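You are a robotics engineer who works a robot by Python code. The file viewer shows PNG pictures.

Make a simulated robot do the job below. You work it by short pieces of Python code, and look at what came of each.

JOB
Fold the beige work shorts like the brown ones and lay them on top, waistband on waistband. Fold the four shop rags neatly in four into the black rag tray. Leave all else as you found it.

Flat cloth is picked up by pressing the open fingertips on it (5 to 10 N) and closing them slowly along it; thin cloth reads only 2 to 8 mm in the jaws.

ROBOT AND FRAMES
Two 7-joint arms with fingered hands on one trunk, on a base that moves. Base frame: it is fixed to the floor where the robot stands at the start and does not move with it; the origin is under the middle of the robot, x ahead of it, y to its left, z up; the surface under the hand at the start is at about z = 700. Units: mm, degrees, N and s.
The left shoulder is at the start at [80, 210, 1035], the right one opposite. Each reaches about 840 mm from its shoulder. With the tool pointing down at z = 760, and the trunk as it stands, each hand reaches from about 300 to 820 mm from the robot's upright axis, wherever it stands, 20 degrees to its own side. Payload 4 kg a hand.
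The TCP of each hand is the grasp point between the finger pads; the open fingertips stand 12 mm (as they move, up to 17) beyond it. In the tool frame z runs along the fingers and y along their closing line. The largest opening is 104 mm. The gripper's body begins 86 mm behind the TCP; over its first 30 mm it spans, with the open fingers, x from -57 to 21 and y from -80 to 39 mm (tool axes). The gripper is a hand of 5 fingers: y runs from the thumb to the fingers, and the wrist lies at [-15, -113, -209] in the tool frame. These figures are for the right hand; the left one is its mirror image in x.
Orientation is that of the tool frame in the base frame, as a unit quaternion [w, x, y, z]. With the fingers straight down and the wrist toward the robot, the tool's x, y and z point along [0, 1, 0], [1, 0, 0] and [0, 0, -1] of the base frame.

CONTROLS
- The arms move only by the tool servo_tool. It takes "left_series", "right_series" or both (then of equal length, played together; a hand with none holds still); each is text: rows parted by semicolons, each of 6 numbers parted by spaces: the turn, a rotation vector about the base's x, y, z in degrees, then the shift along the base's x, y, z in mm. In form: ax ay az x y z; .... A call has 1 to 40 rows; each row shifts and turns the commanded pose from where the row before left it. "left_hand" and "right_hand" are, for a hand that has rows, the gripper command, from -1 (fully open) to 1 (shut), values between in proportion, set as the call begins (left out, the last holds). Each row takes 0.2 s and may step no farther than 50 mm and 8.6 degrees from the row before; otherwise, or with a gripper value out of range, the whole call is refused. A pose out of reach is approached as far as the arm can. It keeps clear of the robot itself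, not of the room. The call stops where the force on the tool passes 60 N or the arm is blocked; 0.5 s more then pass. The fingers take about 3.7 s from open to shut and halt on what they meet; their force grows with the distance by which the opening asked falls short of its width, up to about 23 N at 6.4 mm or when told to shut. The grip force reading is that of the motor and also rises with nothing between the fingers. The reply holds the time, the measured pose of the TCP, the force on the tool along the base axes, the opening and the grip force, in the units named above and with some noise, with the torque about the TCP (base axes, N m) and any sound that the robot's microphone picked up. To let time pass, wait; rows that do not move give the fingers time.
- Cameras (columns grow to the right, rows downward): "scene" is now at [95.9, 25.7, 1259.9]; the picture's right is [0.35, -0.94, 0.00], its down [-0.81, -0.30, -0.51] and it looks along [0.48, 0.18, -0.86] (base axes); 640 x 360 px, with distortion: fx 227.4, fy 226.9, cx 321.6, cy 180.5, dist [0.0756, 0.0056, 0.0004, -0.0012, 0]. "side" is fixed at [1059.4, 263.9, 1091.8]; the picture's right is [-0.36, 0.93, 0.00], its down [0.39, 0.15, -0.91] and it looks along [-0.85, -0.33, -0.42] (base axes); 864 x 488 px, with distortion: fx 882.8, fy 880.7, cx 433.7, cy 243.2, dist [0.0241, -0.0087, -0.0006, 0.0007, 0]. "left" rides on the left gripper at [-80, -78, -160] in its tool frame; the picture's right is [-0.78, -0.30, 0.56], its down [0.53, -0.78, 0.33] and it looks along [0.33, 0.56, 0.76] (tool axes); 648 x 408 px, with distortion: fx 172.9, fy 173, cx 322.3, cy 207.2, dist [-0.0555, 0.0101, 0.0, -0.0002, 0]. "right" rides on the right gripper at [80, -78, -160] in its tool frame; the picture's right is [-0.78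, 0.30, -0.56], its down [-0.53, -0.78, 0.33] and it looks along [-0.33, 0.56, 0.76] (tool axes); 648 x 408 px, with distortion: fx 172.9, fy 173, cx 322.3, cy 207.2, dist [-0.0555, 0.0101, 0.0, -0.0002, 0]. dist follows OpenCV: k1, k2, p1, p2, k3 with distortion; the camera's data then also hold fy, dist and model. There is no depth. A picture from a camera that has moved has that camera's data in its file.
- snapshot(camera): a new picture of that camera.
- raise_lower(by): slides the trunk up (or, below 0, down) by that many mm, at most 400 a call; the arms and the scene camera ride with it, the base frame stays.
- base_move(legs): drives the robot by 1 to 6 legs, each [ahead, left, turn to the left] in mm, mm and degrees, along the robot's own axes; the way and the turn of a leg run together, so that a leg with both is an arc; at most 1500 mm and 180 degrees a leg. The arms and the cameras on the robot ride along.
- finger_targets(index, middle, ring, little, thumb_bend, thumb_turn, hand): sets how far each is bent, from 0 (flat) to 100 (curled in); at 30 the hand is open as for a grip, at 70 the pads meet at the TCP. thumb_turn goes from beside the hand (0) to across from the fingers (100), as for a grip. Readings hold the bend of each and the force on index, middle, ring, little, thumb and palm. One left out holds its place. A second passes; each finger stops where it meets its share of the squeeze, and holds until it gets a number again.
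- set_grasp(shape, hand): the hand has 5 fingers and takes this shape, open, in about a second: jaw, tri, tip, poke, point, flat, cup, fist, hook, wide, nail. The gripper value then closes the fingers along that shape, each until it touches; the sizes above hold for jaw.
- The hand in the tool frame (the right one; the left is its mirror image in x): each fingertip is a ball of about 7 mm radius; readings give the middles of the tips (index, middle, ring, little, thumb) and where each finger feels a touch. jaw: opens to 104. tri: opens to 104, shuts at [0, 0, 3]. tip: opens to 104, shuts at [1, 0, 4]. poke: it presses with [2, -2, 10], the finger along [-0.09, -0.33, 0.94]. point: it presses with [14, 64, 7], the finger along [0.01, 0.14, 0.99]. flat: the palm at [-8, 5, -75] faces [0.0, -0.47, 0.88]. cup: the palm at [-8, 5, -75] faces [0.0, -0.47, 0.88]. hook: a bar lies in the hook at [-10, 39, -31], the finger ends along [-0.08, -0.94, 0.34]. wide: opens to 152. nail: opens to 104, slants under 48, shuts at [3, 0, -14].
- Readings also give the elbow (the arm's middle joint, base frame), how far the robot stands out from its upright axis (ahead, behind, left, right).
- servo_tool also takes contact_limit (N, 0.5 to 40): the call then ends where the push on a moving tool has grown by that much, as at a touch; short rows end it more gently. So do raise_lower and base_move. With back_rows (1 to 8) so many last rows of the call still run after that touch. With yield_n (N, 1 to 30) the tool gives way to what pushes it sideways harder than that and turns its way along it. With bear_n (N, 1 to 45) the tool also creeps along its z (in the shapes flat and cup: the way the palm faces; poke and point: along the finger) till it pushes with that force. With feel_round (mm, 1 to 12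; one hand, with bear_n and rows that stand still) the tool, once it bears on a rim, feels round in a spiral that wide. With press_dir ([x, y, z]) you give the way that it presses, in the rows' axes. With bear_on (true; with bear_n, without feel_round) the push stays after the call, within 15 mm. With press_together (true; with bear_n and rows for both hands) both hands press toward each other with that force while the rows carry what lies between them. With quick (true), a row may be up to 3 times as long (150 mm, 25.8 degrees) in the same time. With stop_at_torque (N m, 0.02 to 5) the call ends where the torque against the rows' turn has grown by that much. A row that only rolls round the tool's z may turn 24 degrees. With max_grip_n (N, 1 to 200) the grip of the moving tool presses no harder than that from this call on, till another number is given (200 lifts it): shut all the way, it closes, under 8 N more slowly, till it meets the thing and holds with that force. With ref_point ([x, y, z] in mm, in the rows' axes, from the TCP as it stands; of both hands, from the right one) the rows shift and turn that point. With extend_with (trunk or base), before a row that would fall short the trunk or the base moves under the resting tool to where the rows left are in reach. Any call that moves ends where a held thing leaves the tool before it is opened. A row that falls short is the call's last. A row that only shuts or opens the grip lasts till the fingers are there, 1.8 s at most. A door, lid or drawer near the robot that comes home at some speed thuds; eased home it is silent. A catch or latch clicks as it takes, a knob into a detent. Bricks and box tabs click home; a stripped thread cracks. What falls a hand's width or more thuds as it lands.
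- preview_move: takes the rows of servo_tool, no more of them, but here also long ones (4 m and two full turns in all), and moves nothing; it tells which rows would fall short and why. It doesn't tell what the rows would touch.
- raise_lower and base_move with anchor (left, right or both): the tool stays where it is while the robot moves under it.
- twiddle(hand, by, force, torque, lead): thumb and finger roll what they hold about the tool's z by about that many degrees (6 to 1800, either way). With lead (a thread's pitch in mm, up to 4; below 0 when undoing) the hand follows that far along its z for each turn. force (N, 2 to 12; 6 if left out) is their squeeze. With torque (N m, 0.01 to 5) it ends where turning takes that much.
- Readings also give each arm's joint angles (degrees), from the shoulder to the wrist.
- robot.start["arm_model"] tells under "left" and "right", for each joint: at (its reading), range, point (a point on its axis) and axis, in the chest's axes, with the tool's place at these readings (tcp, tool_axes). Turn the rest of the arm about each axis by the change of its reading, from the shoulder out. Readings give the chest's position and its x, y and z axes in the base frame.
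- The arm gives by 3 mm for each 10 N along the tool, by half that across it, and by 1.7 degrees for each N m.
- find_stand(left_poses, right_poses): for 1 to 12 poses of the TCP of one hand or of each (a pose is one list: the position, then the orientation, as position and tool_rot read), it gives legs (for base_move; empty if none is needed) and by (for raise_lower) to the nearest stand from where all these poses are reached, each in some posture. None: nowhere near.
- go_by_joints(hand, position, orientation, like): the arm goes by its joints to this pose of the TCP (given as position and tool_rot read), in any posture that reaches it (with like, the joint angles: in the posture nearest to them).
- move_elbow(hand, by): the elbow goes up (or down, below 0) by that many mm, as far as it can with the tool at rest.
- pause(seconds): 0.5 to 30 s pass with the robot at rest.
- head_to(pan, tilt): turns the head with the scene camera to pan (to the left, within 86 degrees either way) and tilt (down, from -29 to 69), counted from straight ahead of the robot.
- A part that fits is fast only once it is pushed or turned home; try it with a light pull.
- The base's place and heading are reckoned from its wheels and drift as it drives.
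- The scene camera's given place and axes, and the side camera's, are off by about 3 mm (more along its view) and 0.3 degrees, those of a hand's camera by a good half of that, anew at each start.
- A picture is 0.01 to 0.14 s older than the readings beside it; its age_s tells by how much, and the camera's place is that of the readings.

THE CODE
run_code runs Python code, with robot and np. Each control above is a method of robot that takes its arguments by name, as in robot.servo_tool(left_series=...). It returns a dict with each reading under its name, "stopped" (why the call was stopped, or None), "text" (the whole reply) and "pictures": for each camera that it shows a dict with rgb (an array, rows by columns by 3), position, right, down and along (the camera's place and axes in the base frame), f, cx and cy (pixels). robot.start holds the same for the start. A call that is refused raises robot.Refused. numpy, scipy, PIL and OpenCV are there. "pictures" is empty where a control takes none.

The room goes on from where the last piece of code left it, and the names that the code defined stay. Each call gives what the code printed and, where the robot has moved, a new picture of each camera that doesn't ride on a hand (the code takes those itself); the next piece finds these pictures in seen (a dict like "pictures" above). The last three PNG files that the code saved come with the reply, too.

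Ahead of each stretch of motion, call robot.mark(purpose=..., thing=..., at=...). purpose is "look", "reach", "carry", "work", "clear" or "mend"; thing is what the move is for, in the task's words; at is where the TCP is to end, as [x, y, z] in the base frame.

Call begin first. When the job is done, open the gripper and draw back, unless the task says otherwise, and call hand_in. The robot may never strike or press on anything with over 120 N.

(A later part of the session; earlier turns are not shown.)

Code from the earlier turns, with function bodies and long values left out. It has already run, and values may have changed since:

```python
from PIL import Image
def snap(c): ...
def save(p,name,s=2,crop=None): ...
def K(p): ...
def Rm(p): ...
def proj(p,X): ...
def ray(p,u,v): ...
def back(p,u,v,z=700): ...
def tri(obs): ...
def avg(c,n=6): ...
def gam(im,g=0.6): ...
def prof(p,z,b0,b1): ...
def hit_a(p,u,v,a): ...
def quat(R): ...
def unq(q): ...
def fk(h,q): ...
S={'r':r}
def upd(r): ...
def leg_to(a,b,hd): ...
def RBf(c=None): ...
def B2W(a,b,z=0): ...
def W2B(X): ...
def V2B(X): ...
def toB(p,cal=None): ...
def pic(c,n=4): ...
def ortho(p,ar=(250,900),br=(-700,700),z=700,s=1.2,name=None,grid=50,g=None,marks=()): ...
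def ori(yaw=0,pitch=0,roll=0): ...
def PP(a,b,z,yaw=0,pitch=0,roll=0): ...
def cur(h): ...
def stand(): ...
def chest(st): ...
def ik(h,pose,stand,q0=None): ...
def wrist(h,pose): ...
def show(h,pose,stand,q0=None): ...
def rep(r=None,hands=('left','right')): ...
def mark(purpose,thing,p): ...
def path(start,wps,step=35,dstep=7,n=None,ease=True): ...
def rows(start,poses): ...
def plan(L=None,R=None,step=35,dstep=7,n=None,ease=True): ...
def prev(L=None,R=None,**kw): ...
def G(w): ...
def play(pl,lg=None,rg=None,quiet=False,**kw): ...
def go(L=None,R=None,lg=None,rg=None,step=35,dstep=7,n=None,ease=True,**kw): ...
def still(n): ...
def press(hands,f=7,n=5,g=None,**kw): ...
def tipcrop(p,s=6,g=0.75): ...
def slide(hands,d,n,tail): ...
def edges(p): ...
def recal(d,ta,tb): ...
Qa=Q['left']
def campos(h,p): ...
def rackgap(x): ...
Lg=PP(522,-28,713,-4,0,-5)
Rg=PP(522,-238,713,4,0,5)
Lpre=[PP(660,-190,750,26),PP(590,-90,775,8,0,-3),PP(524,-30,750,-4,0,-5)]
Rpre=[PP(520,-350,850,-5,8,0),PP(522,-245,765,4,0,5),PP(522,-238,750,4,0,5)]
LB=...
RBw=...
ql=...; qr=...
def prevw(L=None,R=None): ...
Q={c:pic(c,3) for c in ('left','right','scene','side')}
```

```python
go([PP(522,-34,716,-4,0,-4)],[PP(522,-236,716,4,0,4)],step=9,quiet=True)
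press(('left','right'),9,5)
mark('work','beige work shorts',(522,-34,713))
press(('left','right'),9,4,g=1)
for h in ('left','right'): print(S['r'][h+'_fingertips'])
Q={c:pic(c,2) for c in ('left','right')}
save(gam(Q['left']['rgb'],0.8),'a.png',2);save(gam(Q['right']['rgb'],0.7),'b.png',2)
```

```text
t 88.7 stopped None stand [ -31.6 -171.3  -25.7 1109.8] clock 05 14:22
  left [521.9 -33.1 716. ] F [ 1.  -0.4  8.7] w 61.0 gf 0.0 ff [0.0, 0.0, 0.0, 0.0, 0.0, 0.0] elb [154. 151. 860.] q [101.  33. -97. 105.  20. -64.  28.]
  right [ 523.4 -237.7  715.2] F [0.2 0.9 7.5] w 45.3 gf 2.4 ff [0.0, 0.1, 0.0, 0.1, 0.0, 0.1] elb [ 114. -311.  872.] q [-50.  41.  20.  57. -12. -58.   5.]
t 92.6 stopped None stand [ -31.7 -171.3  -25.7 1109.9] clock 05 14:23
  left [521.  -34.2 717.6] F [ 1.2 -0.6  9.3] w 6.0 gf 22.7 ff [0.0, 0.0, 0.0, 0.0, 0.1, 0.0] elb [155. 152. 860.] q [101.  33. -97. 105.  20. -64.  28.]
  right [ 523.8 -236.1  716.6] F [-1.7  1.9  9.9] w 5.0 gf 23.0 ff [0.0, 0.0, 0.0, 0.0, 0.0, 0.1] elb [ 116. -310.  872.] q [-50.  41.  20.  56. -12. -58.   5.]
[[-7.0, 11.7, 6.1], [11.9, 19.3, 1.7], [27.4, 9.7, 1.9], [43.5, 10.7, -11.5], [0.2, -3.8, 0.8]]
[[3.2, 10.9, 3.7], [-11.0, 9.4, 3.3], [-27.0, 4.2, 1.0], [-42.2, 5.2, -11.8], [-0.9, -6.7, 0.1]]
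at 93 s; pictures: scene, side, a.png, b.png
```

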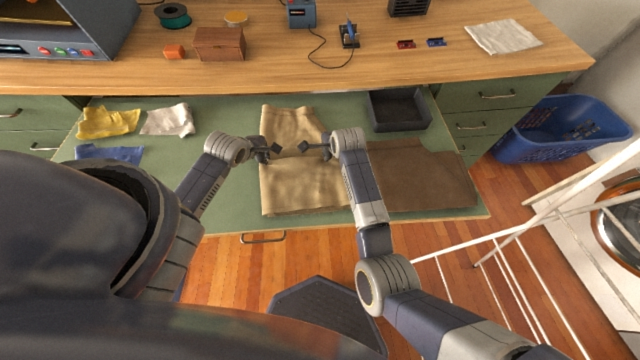

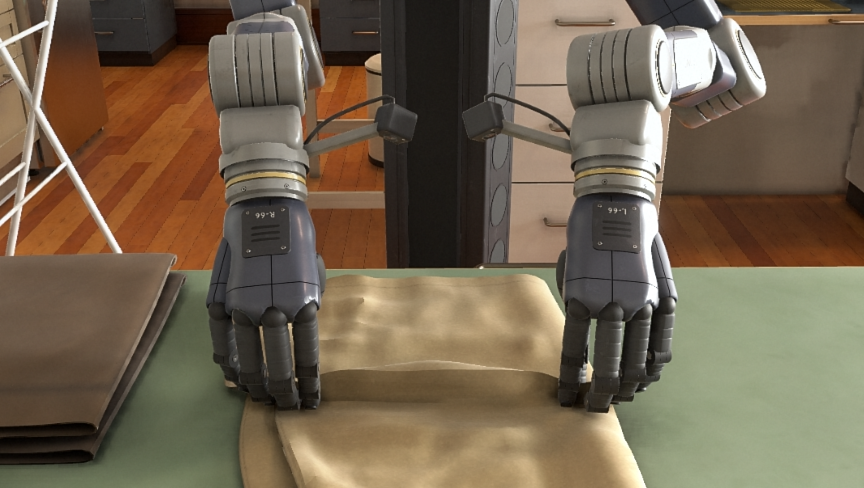

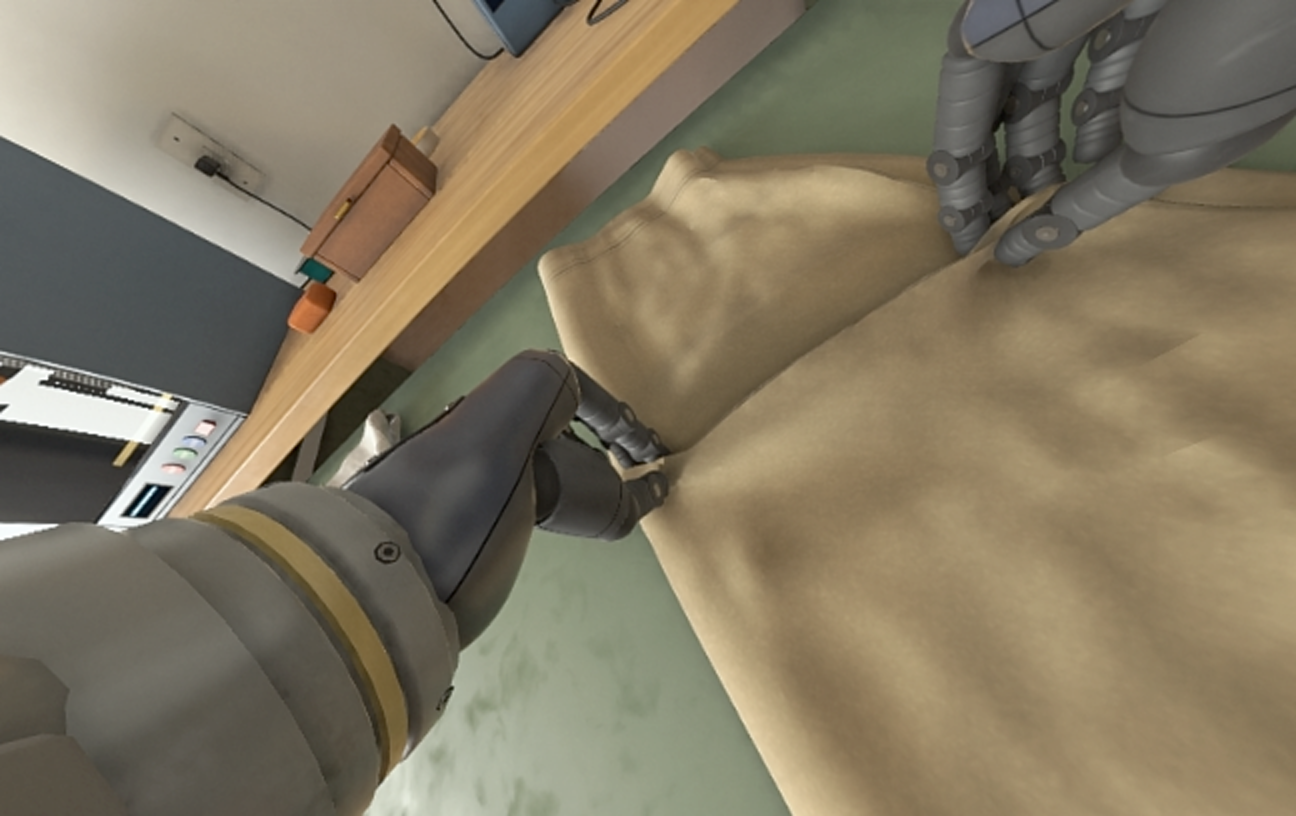

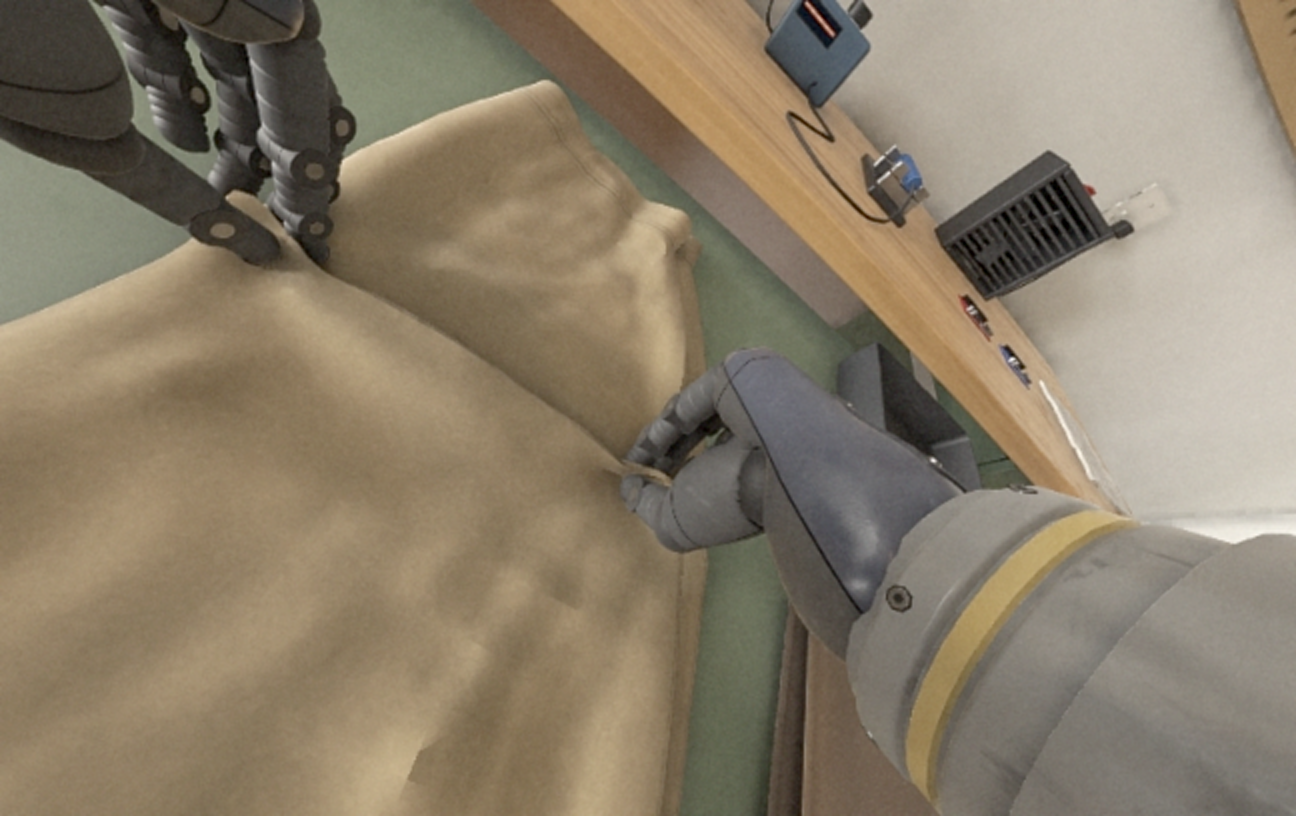

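```python
mark('carry','beige work shorts',(522,-34,780))
go([PP(521,-34,780,-4,0,-4)],[PP(523,-237,780,4,0,4)],step=9)
Q={c:pic(c,2) for c in ('left','right','side')}
save(gam(Q['left']['rgb'],0.8),'a.png',2);save(gam(Q['right']['rgb'],0.7),'b.png',2);save(Q['side'],'c.png',3,(170,220,700,488))
```

```text
t 94.9 stopped None stand [ -31.7 -171.3  -25.7 1109.7] clock 05 14:24
  left [522.  -33.7 775.4] F [ 1.8 -2.   0.1] w 5.3 gf 22.5 ff [0.1, 0.0, 0.0, 0.1, 0.0, 0.0] elb [181. 166. 873.] q [ 94.  38. -87. 112.  26. -74.  30.]
  right [ 521.6 -238.   772.8] F [-0.9 -0.7 -0.6] w 3.2 gf 22.6 ff [0.0, 0.1, 0.0, 0.0, 0.0, 0.0] elb [ 126. -305.  882.] q [-50.  44.  19.  63. -13. -69.   4.]
  off target left 4.7 0.5
  off target right 7.4 0.6
at 95 s; pictures: scene, side, a.png, b.png, c.png
```

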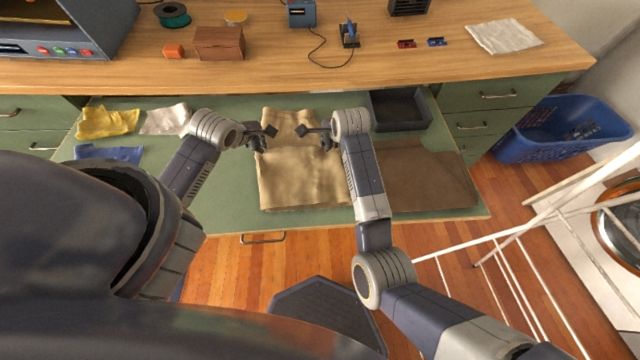

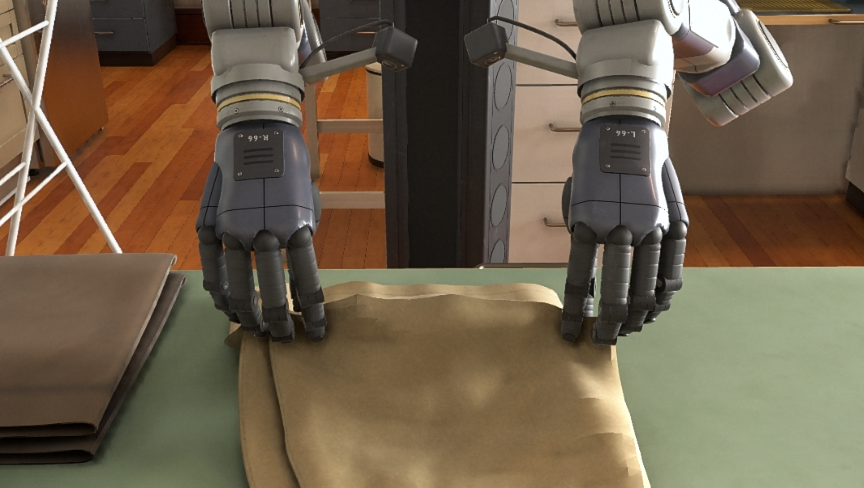

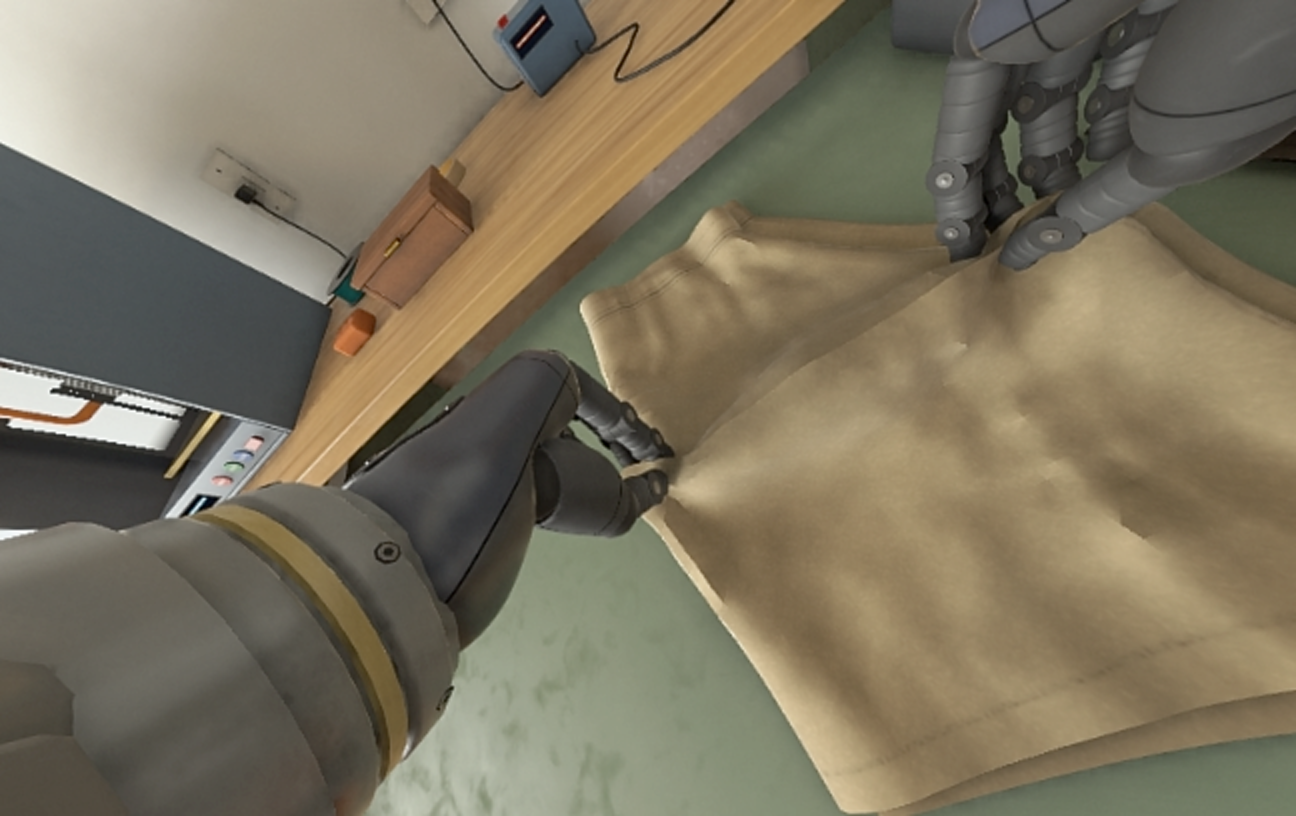

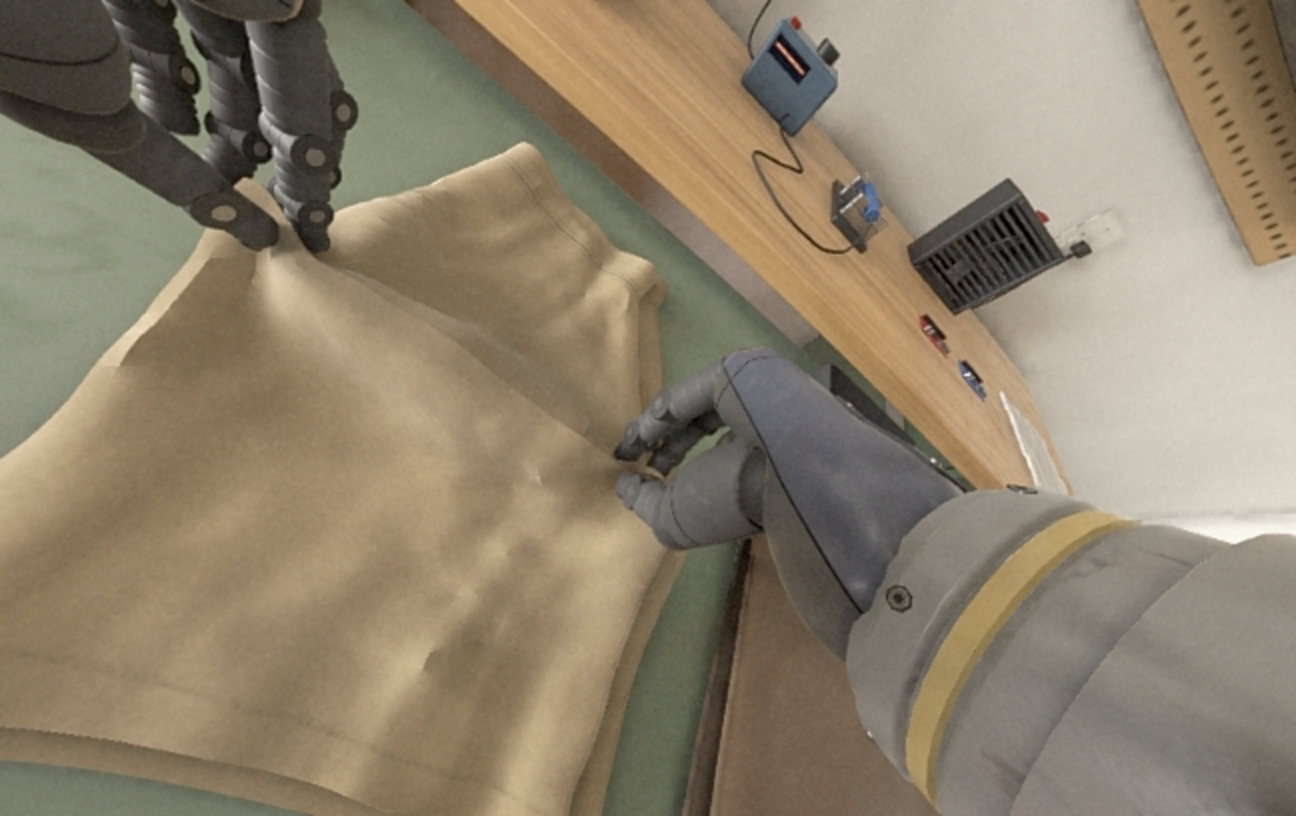

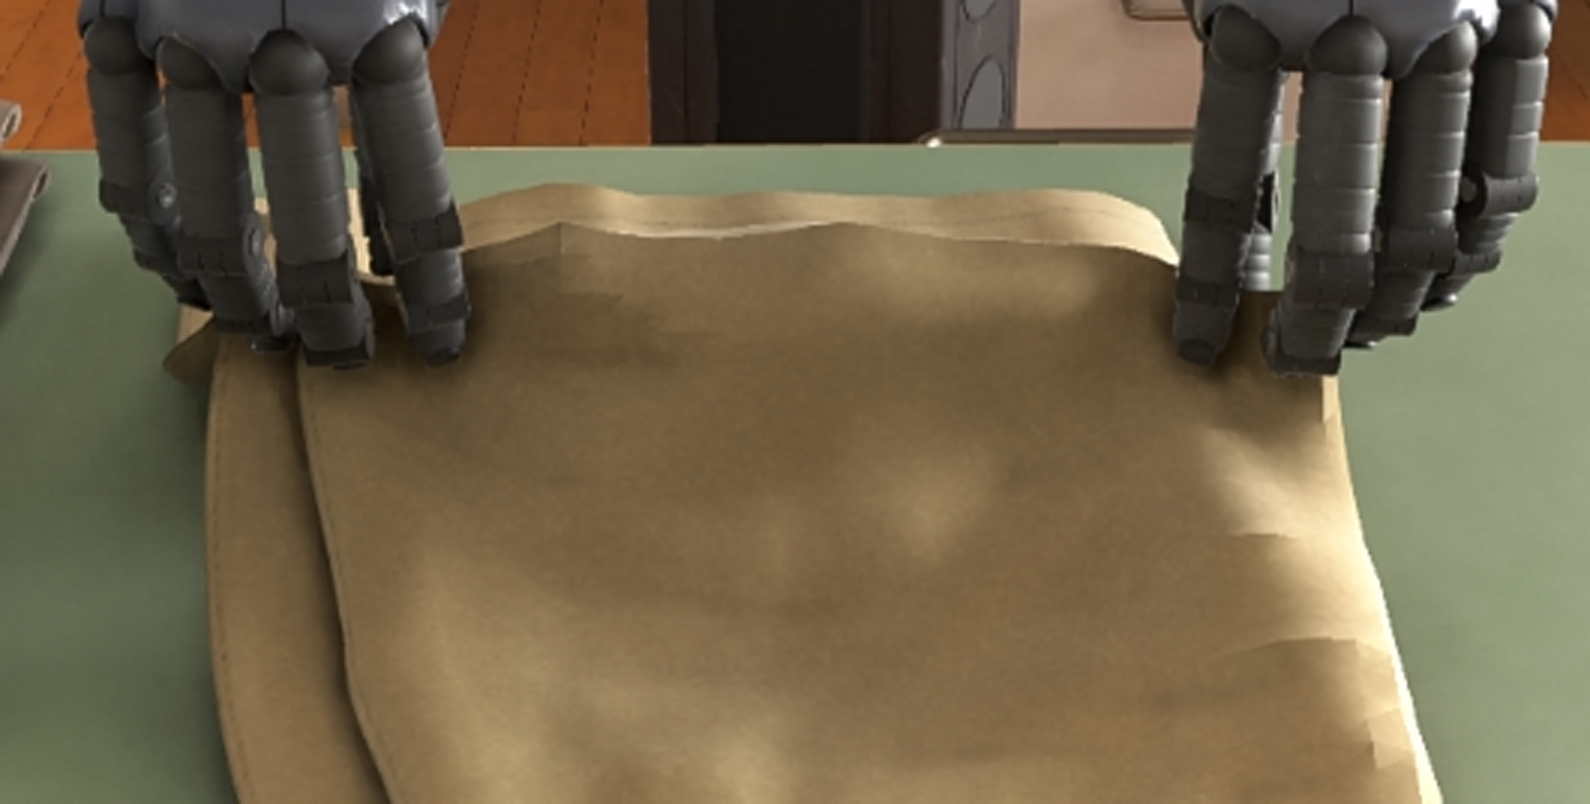

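```python
mark('carry','beige work shorts',(526,-36,870))
go([PP(524,-35,870,-4,0,-4)],[PP(524,-238,870,4,0,4)],step=12)
Q={c:pic(c,2) for c in ('left','right','side')}
save(gam(Q['left']['rgb'],0.8),'a.png',2);save(gam(Q['right']['rgb'],0.7),'b.png',2)
```

```text
t 97.3 stopped None stand [ -31.7 -171.3  -25.7 1110. ] clock 05 14:25
  left [523.9 -35.3 869.7] F [ 0.8  1.2 -1.2] w 5.4 gf 22.9 ff [0.0, 0.0, 0.0, 0.1, 0.1, 0.0] elb [241. 189. 916.] q [ 83.  51. -71. 117.  38. -89.  36.]
  right [ 524.2 -237.9  870. ] F [ 0.1 -1.  -0.4] w 3.2 gf 23.6 ff [0.0, 0.0, 0.1, 0.0, 0.1, 0.1] elb [ 158. -293.  916.] q [-50.  54.  18.  68. -14. -82.   3.]
at 97 s; pictures: scene, side, a.png, b.png
```

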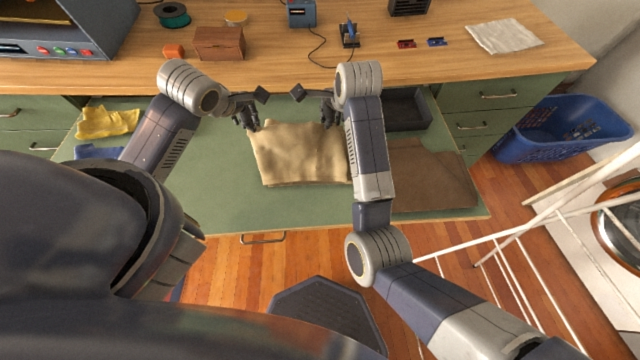

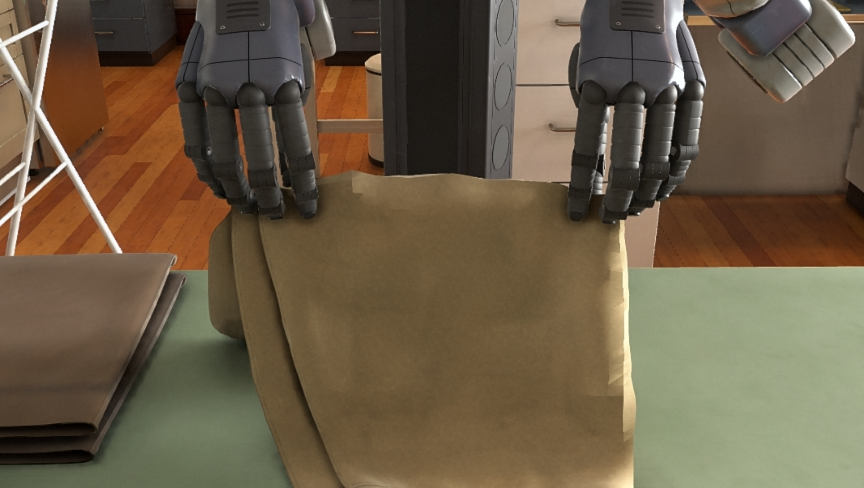

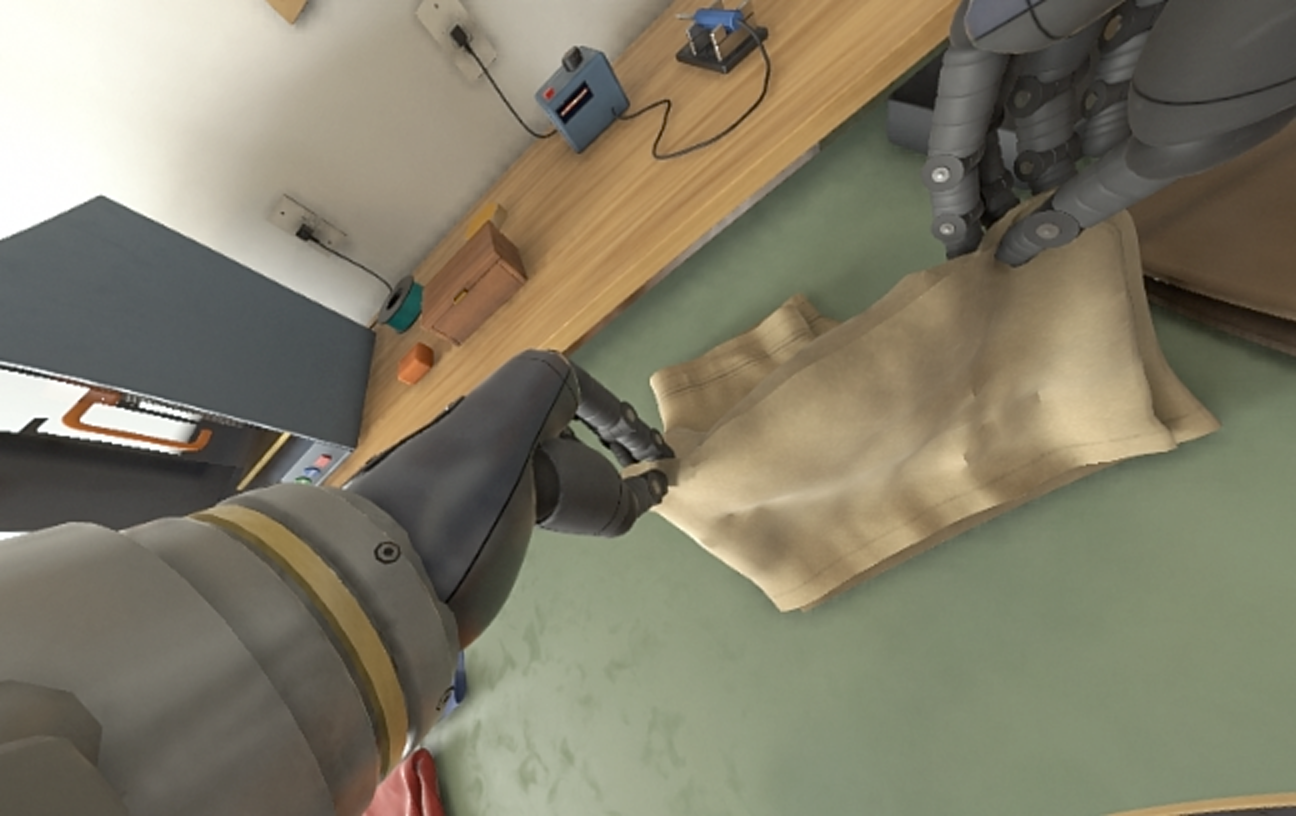

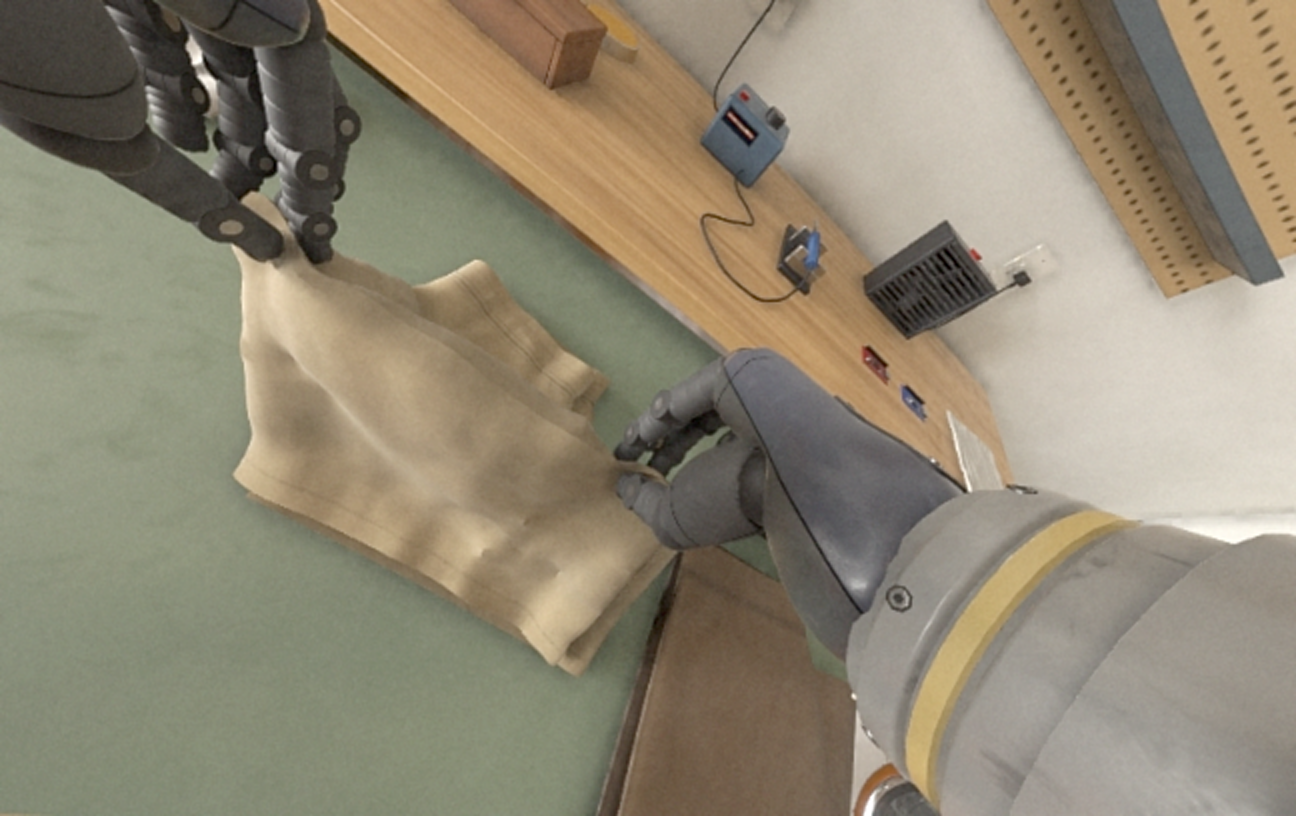

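```python
Lw=[PP(526,-38,950,-4,0,-5),PP(536,-80,995,-5,0,-8),PP(575,-280,1000,-8,3,-16),PP(598,-408,995,-10,6,-21)]
Rw=[PP(526,-241,950,4,0,3),PP(537,-283,995,3,0,0),PP(578,-483,1000,0,3,-7),PP(602,-611,995,-2,6,-11)]
r=prev(Lw,Rw,step=20)
if 'every row' in r['text']:
    mark('carry','beige work shorts',Lw[-1][0])
    go(Lw,Rw,step=20)
    Q={c:pic(c,2) for c in ('left','right')}
    save(gam(Q['left']['rgb'],0.8),'a.png',2);save(gam(Q['right']['rgb'],0.7),'b.png',2)
```

```text
28 rows: every row is in reach
left fingertips at the last pose, as now bent (base frame): [[721.0, -167.0, 994.0], [726.0, -146.0, 992.0], [711.0, -133.0, 986.0], [707.0, -115.0, 993.0], [706.0, -161.0, 993.0]]
right fingertips at the last pose, as now bent (base frame): [[792.0, -336.0, 990.0], [798.0, -356.0, 994.0], [798.0, -374.0, 1000.0], [802.0, -386.0, 1015.0], [781.0, -348.0, 993.0]]
t 104.3 stopped None stand [ -31.7 -171.3  -25.7 1109.3] clock 05 14:27
  left [ 597.9 -407.1  994.3] F [ 0.2 -0.9  0.5] w 5.4 gf 23.1 ff [0.1, 0.0, 0.0, 0.0, 0.0, 0.0] elb [ 423.  -35. 1035.] q [ 18.  78. -61.  78.  33. -79.  71.]
  right [ 601.5 -611.1  995.1] F [-1.9  1.4 -1.7] w 3.1 gf 22.2 ff [0.0, 0.1, 0.0, 0.0, 0.1, 0.0] elb [ 235. -459. 1040.] q [-11.  80.  18.  39. -10. -74. -29.]
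at 104 s; pictures: scene, side, a.png, b.png
```

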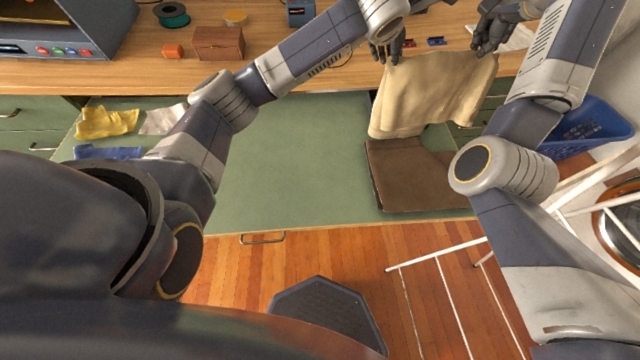

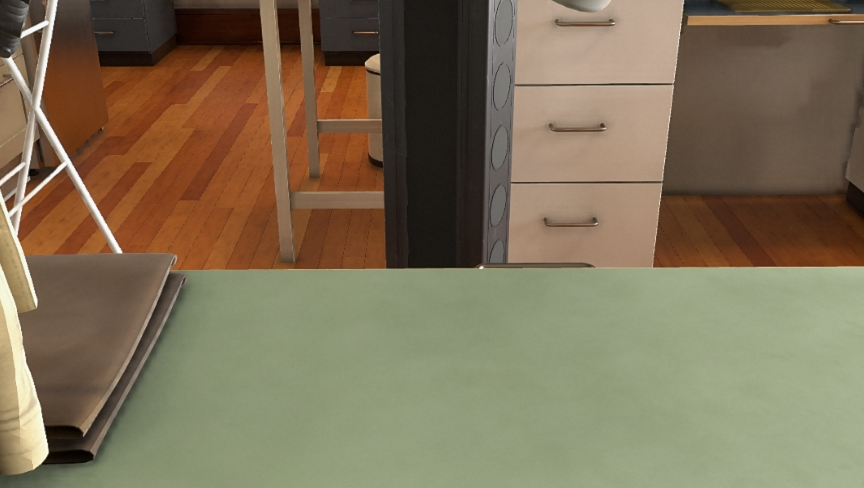

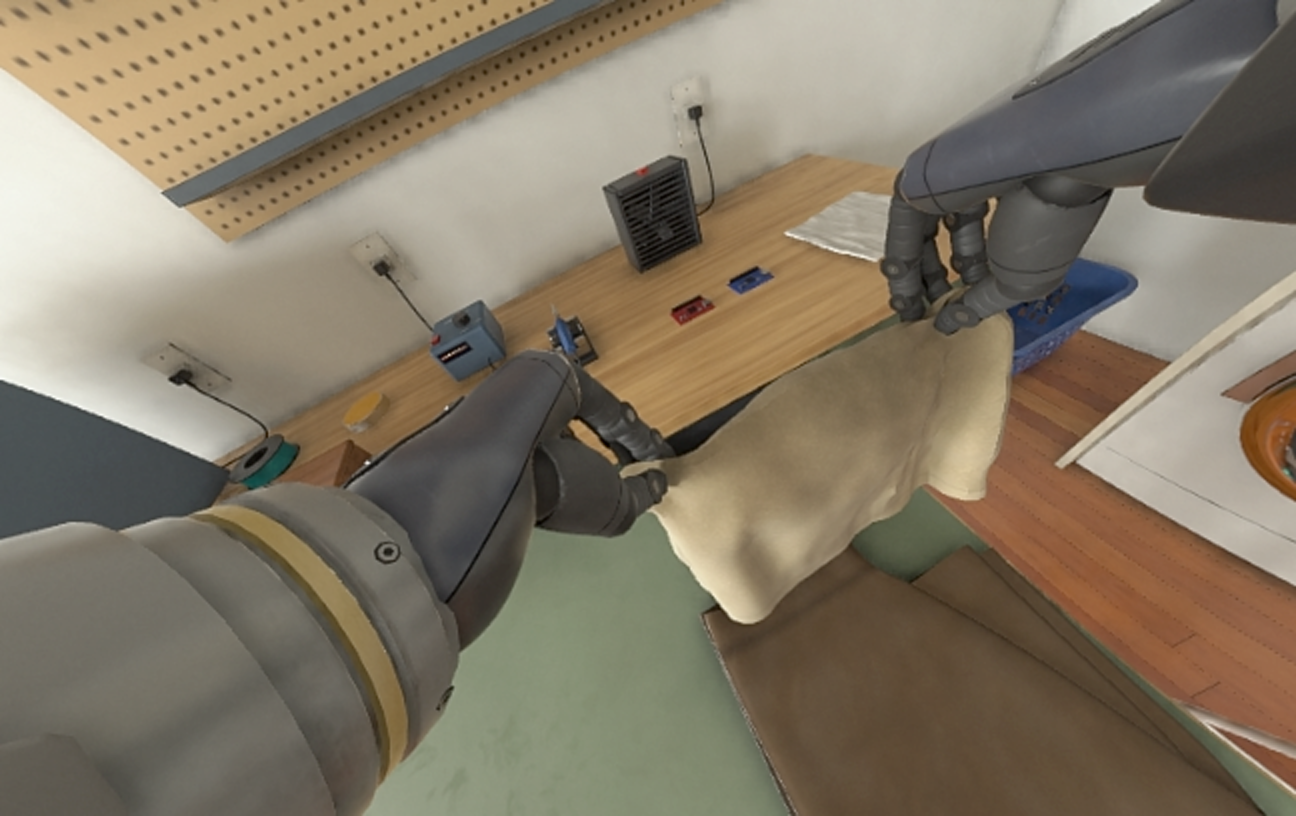

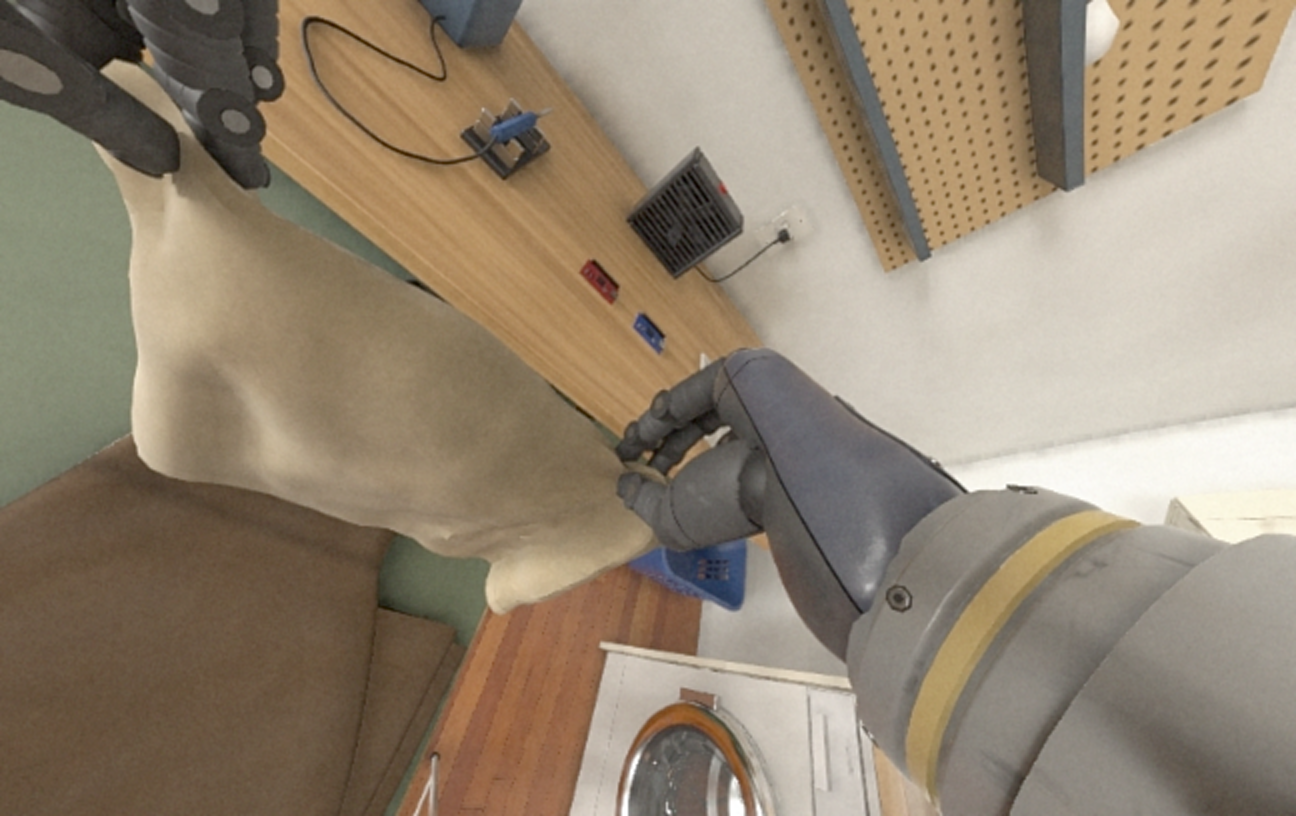

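```python
Q['scene']=pic('scene');Q['side']=pic('side')
save(Q['scene'],'a.png',9,(355,35,515,165));save(Q['side'],'b.png',4,(0,200,200,488))
def hit_a(p,u,v,a):
    d=ray(p,u,v);o=p['position'];return o+d*(a-o[0])/d[0]
def hit_b(p,u,v,b):
    d=ray(p,u,v);o=p['position'];return o+d*(b-o[1])/d[1]
for a in (570,590,610,630): print(a,hit_a(Q['side'],47,456,a),hit_a(Q['side'],36,309,a),hit_a(Q['scene'],371,137,a))
```

```text
570 [ 570.  -416.9  687.6] [ 570.  -402.3  807.5] [ 570.  -384.   756.2]
590 [ 590.  -406.3  703.4] [ 590.  -392.3  818.6] [ 590.  -391.8  733.1]
610 [ 610.  -395.6  719.2] [ 610.  -382.2  829.7] [ 610.  -399.6  710. ]
630 [ 630.  -385.   734.9] [ 630.  -372.1  840.8] [ 630.  -407.5  686.9]
at 105 s; pictures: a.png, b.png
```

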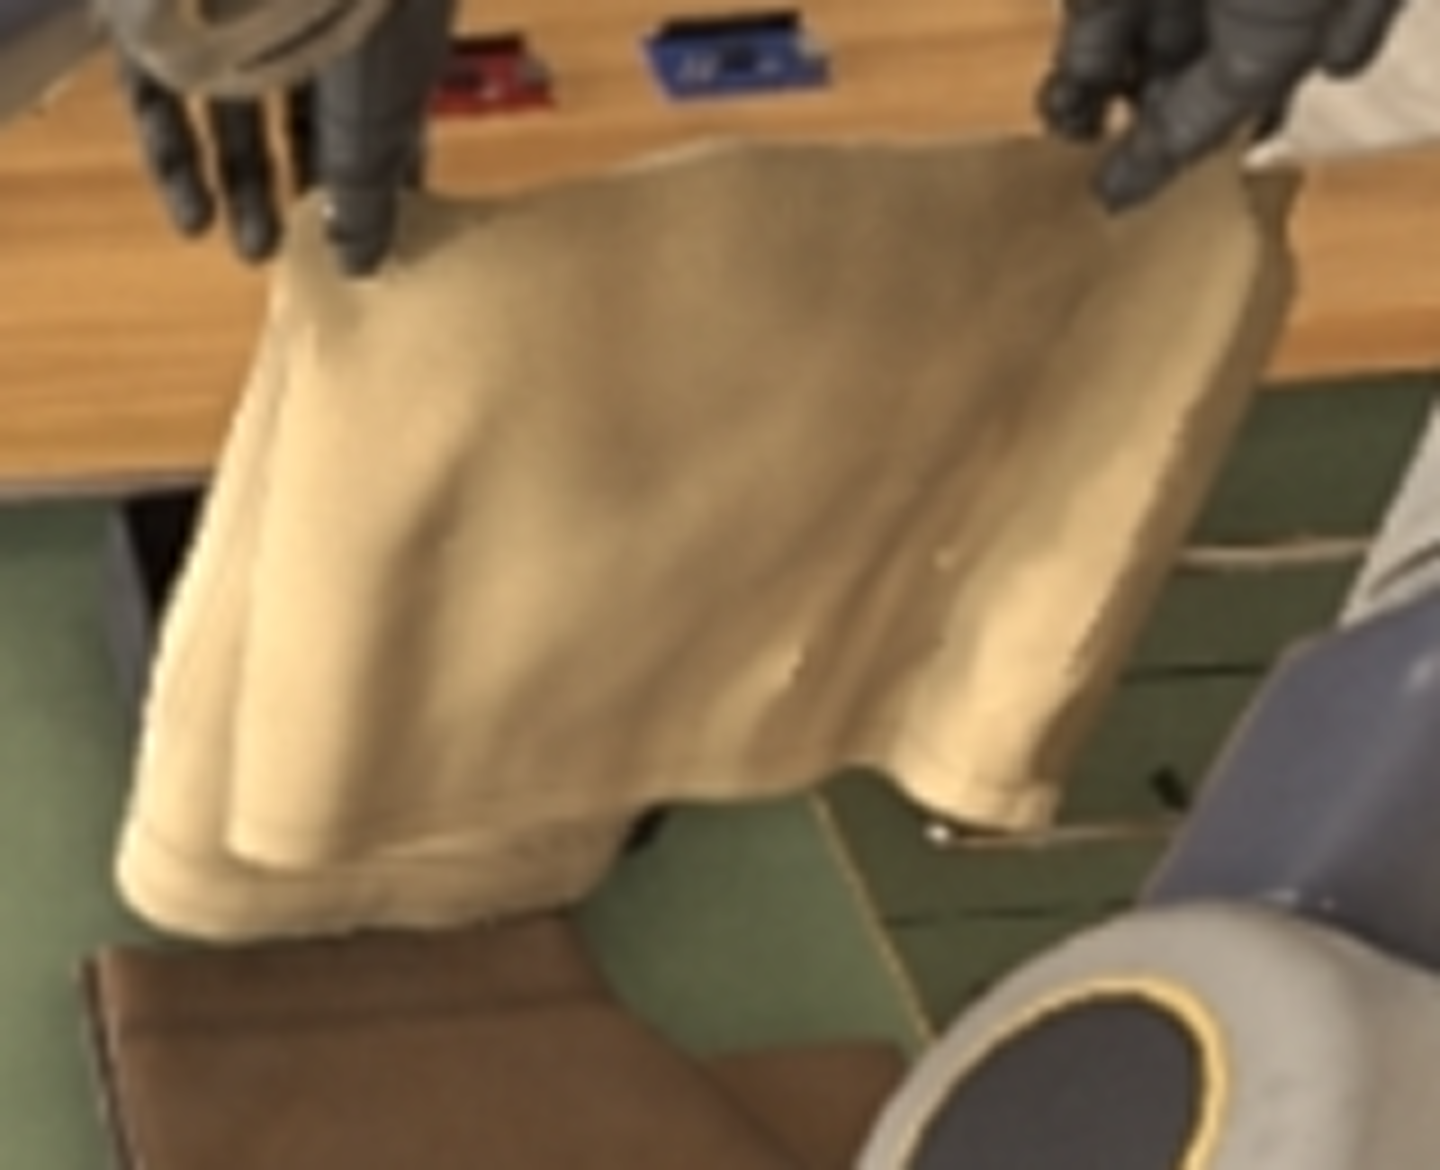

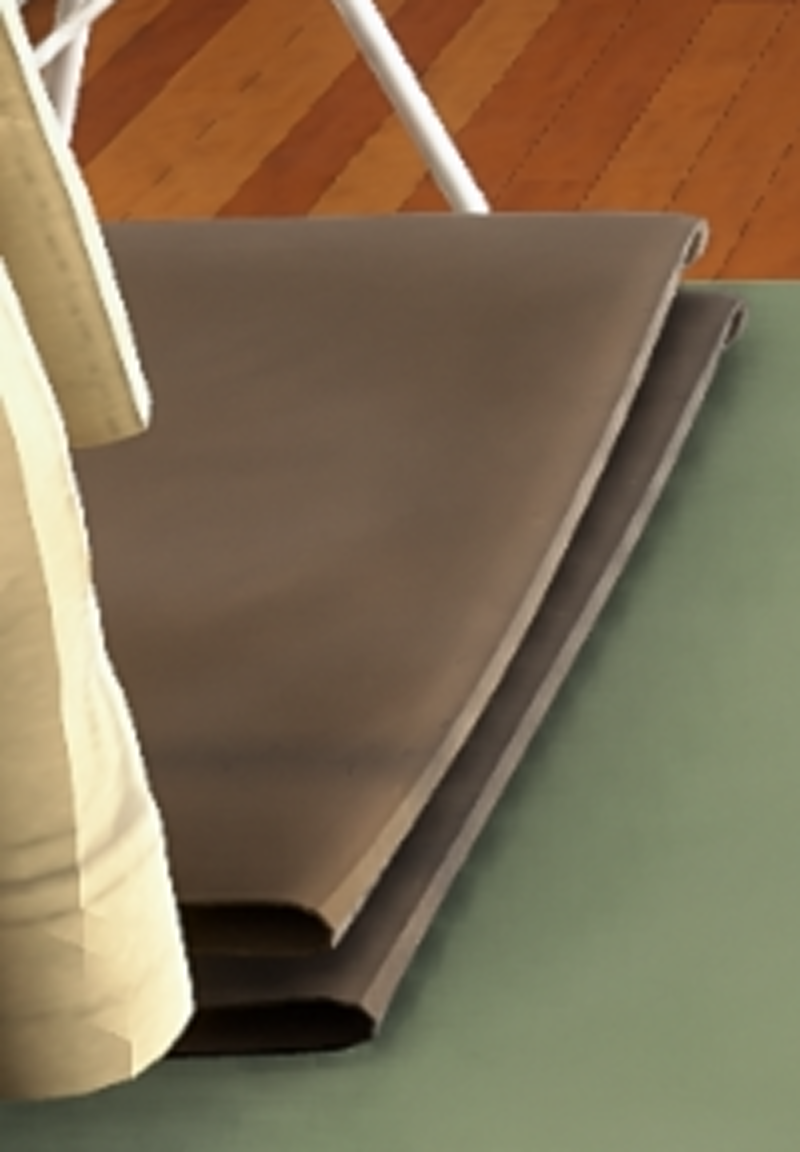

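```python
def pairB(a,z,pitch,rl,rr,yl=-11,yr=-3,bl=-409,dz=0):
    return PP(a-2,bl,z,yl,pitch,rl),PP(a+2,bl-203,z+dz,yr,pitch,rr)
W=[pairB(604,975,7,-21,-11),pairB(602,961,8,-22,-12),pairB(578,945,10,-23,-13),pairB(570,917,11,-24,-14)]
Lw=[w[0] for w in W];Rw=[w[1] for w in W]
r=prev(Lw,Rw,step=10)
if 'every row' in r['text']:
    mark('carry','beige work shorts',(342,-410,750))
    go(Lw,Rw,step=10)
    Q={c:pic(c,2) for c in ('left','right','scene','side')}
    save(gam(Q['left']['rgb'],0.8),'c.png',2);save(Q['scene'],'a.png',7,(345,45,515,215));save(Q['side'],'b.png',4,(0,200,200,488))
```

```text
11 rows: every row is in reach
left fingertips at the last pose, as now bent (base frame): [[694.0, -180.0, 918.0], [700.0, -159.0, 917.0], [685.0, -146.0, 908.0], [679.0, -128.0, 915.0], [680.0, -173.0, 916.0]]
right fingertips at the last pose, as now bent (base frame): [[765.0, -348.0, 912.0], [771.0, -367.0, 917.0], [771.0, -386.0, 923.0], [773.0, -397.0, 939.0], [754.0, -360.0, 914.0]]
t 108.5 stopped None stand [ -31.7 -171.3  -25.7 1110.4] clock 05 14:29
  left [ 567.7 -409.8  917.8] F [-0.  -0.9  2.3] w 5.4 gf 23.0 ff [0.0, 0.0, 0.1, 0.0, 0.0, 0.0] elb [401. -16. 976.] q [ 21.  65. -69.  87.  18. -74.  81.]
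  right [ 572.4 -612.6  916.7] F [-1.2  2.3  1.2] w 3.1 gf 22.6 ff [0.0, 0.0, 0.1, 0.1, 0.0, 0.0] elb [ 199. -433.  946.] q [-15.  60.  21.  60.  -7. -68. -34.]
at 109 s; pictures: scene, side, c.png, a.png, b.png
```

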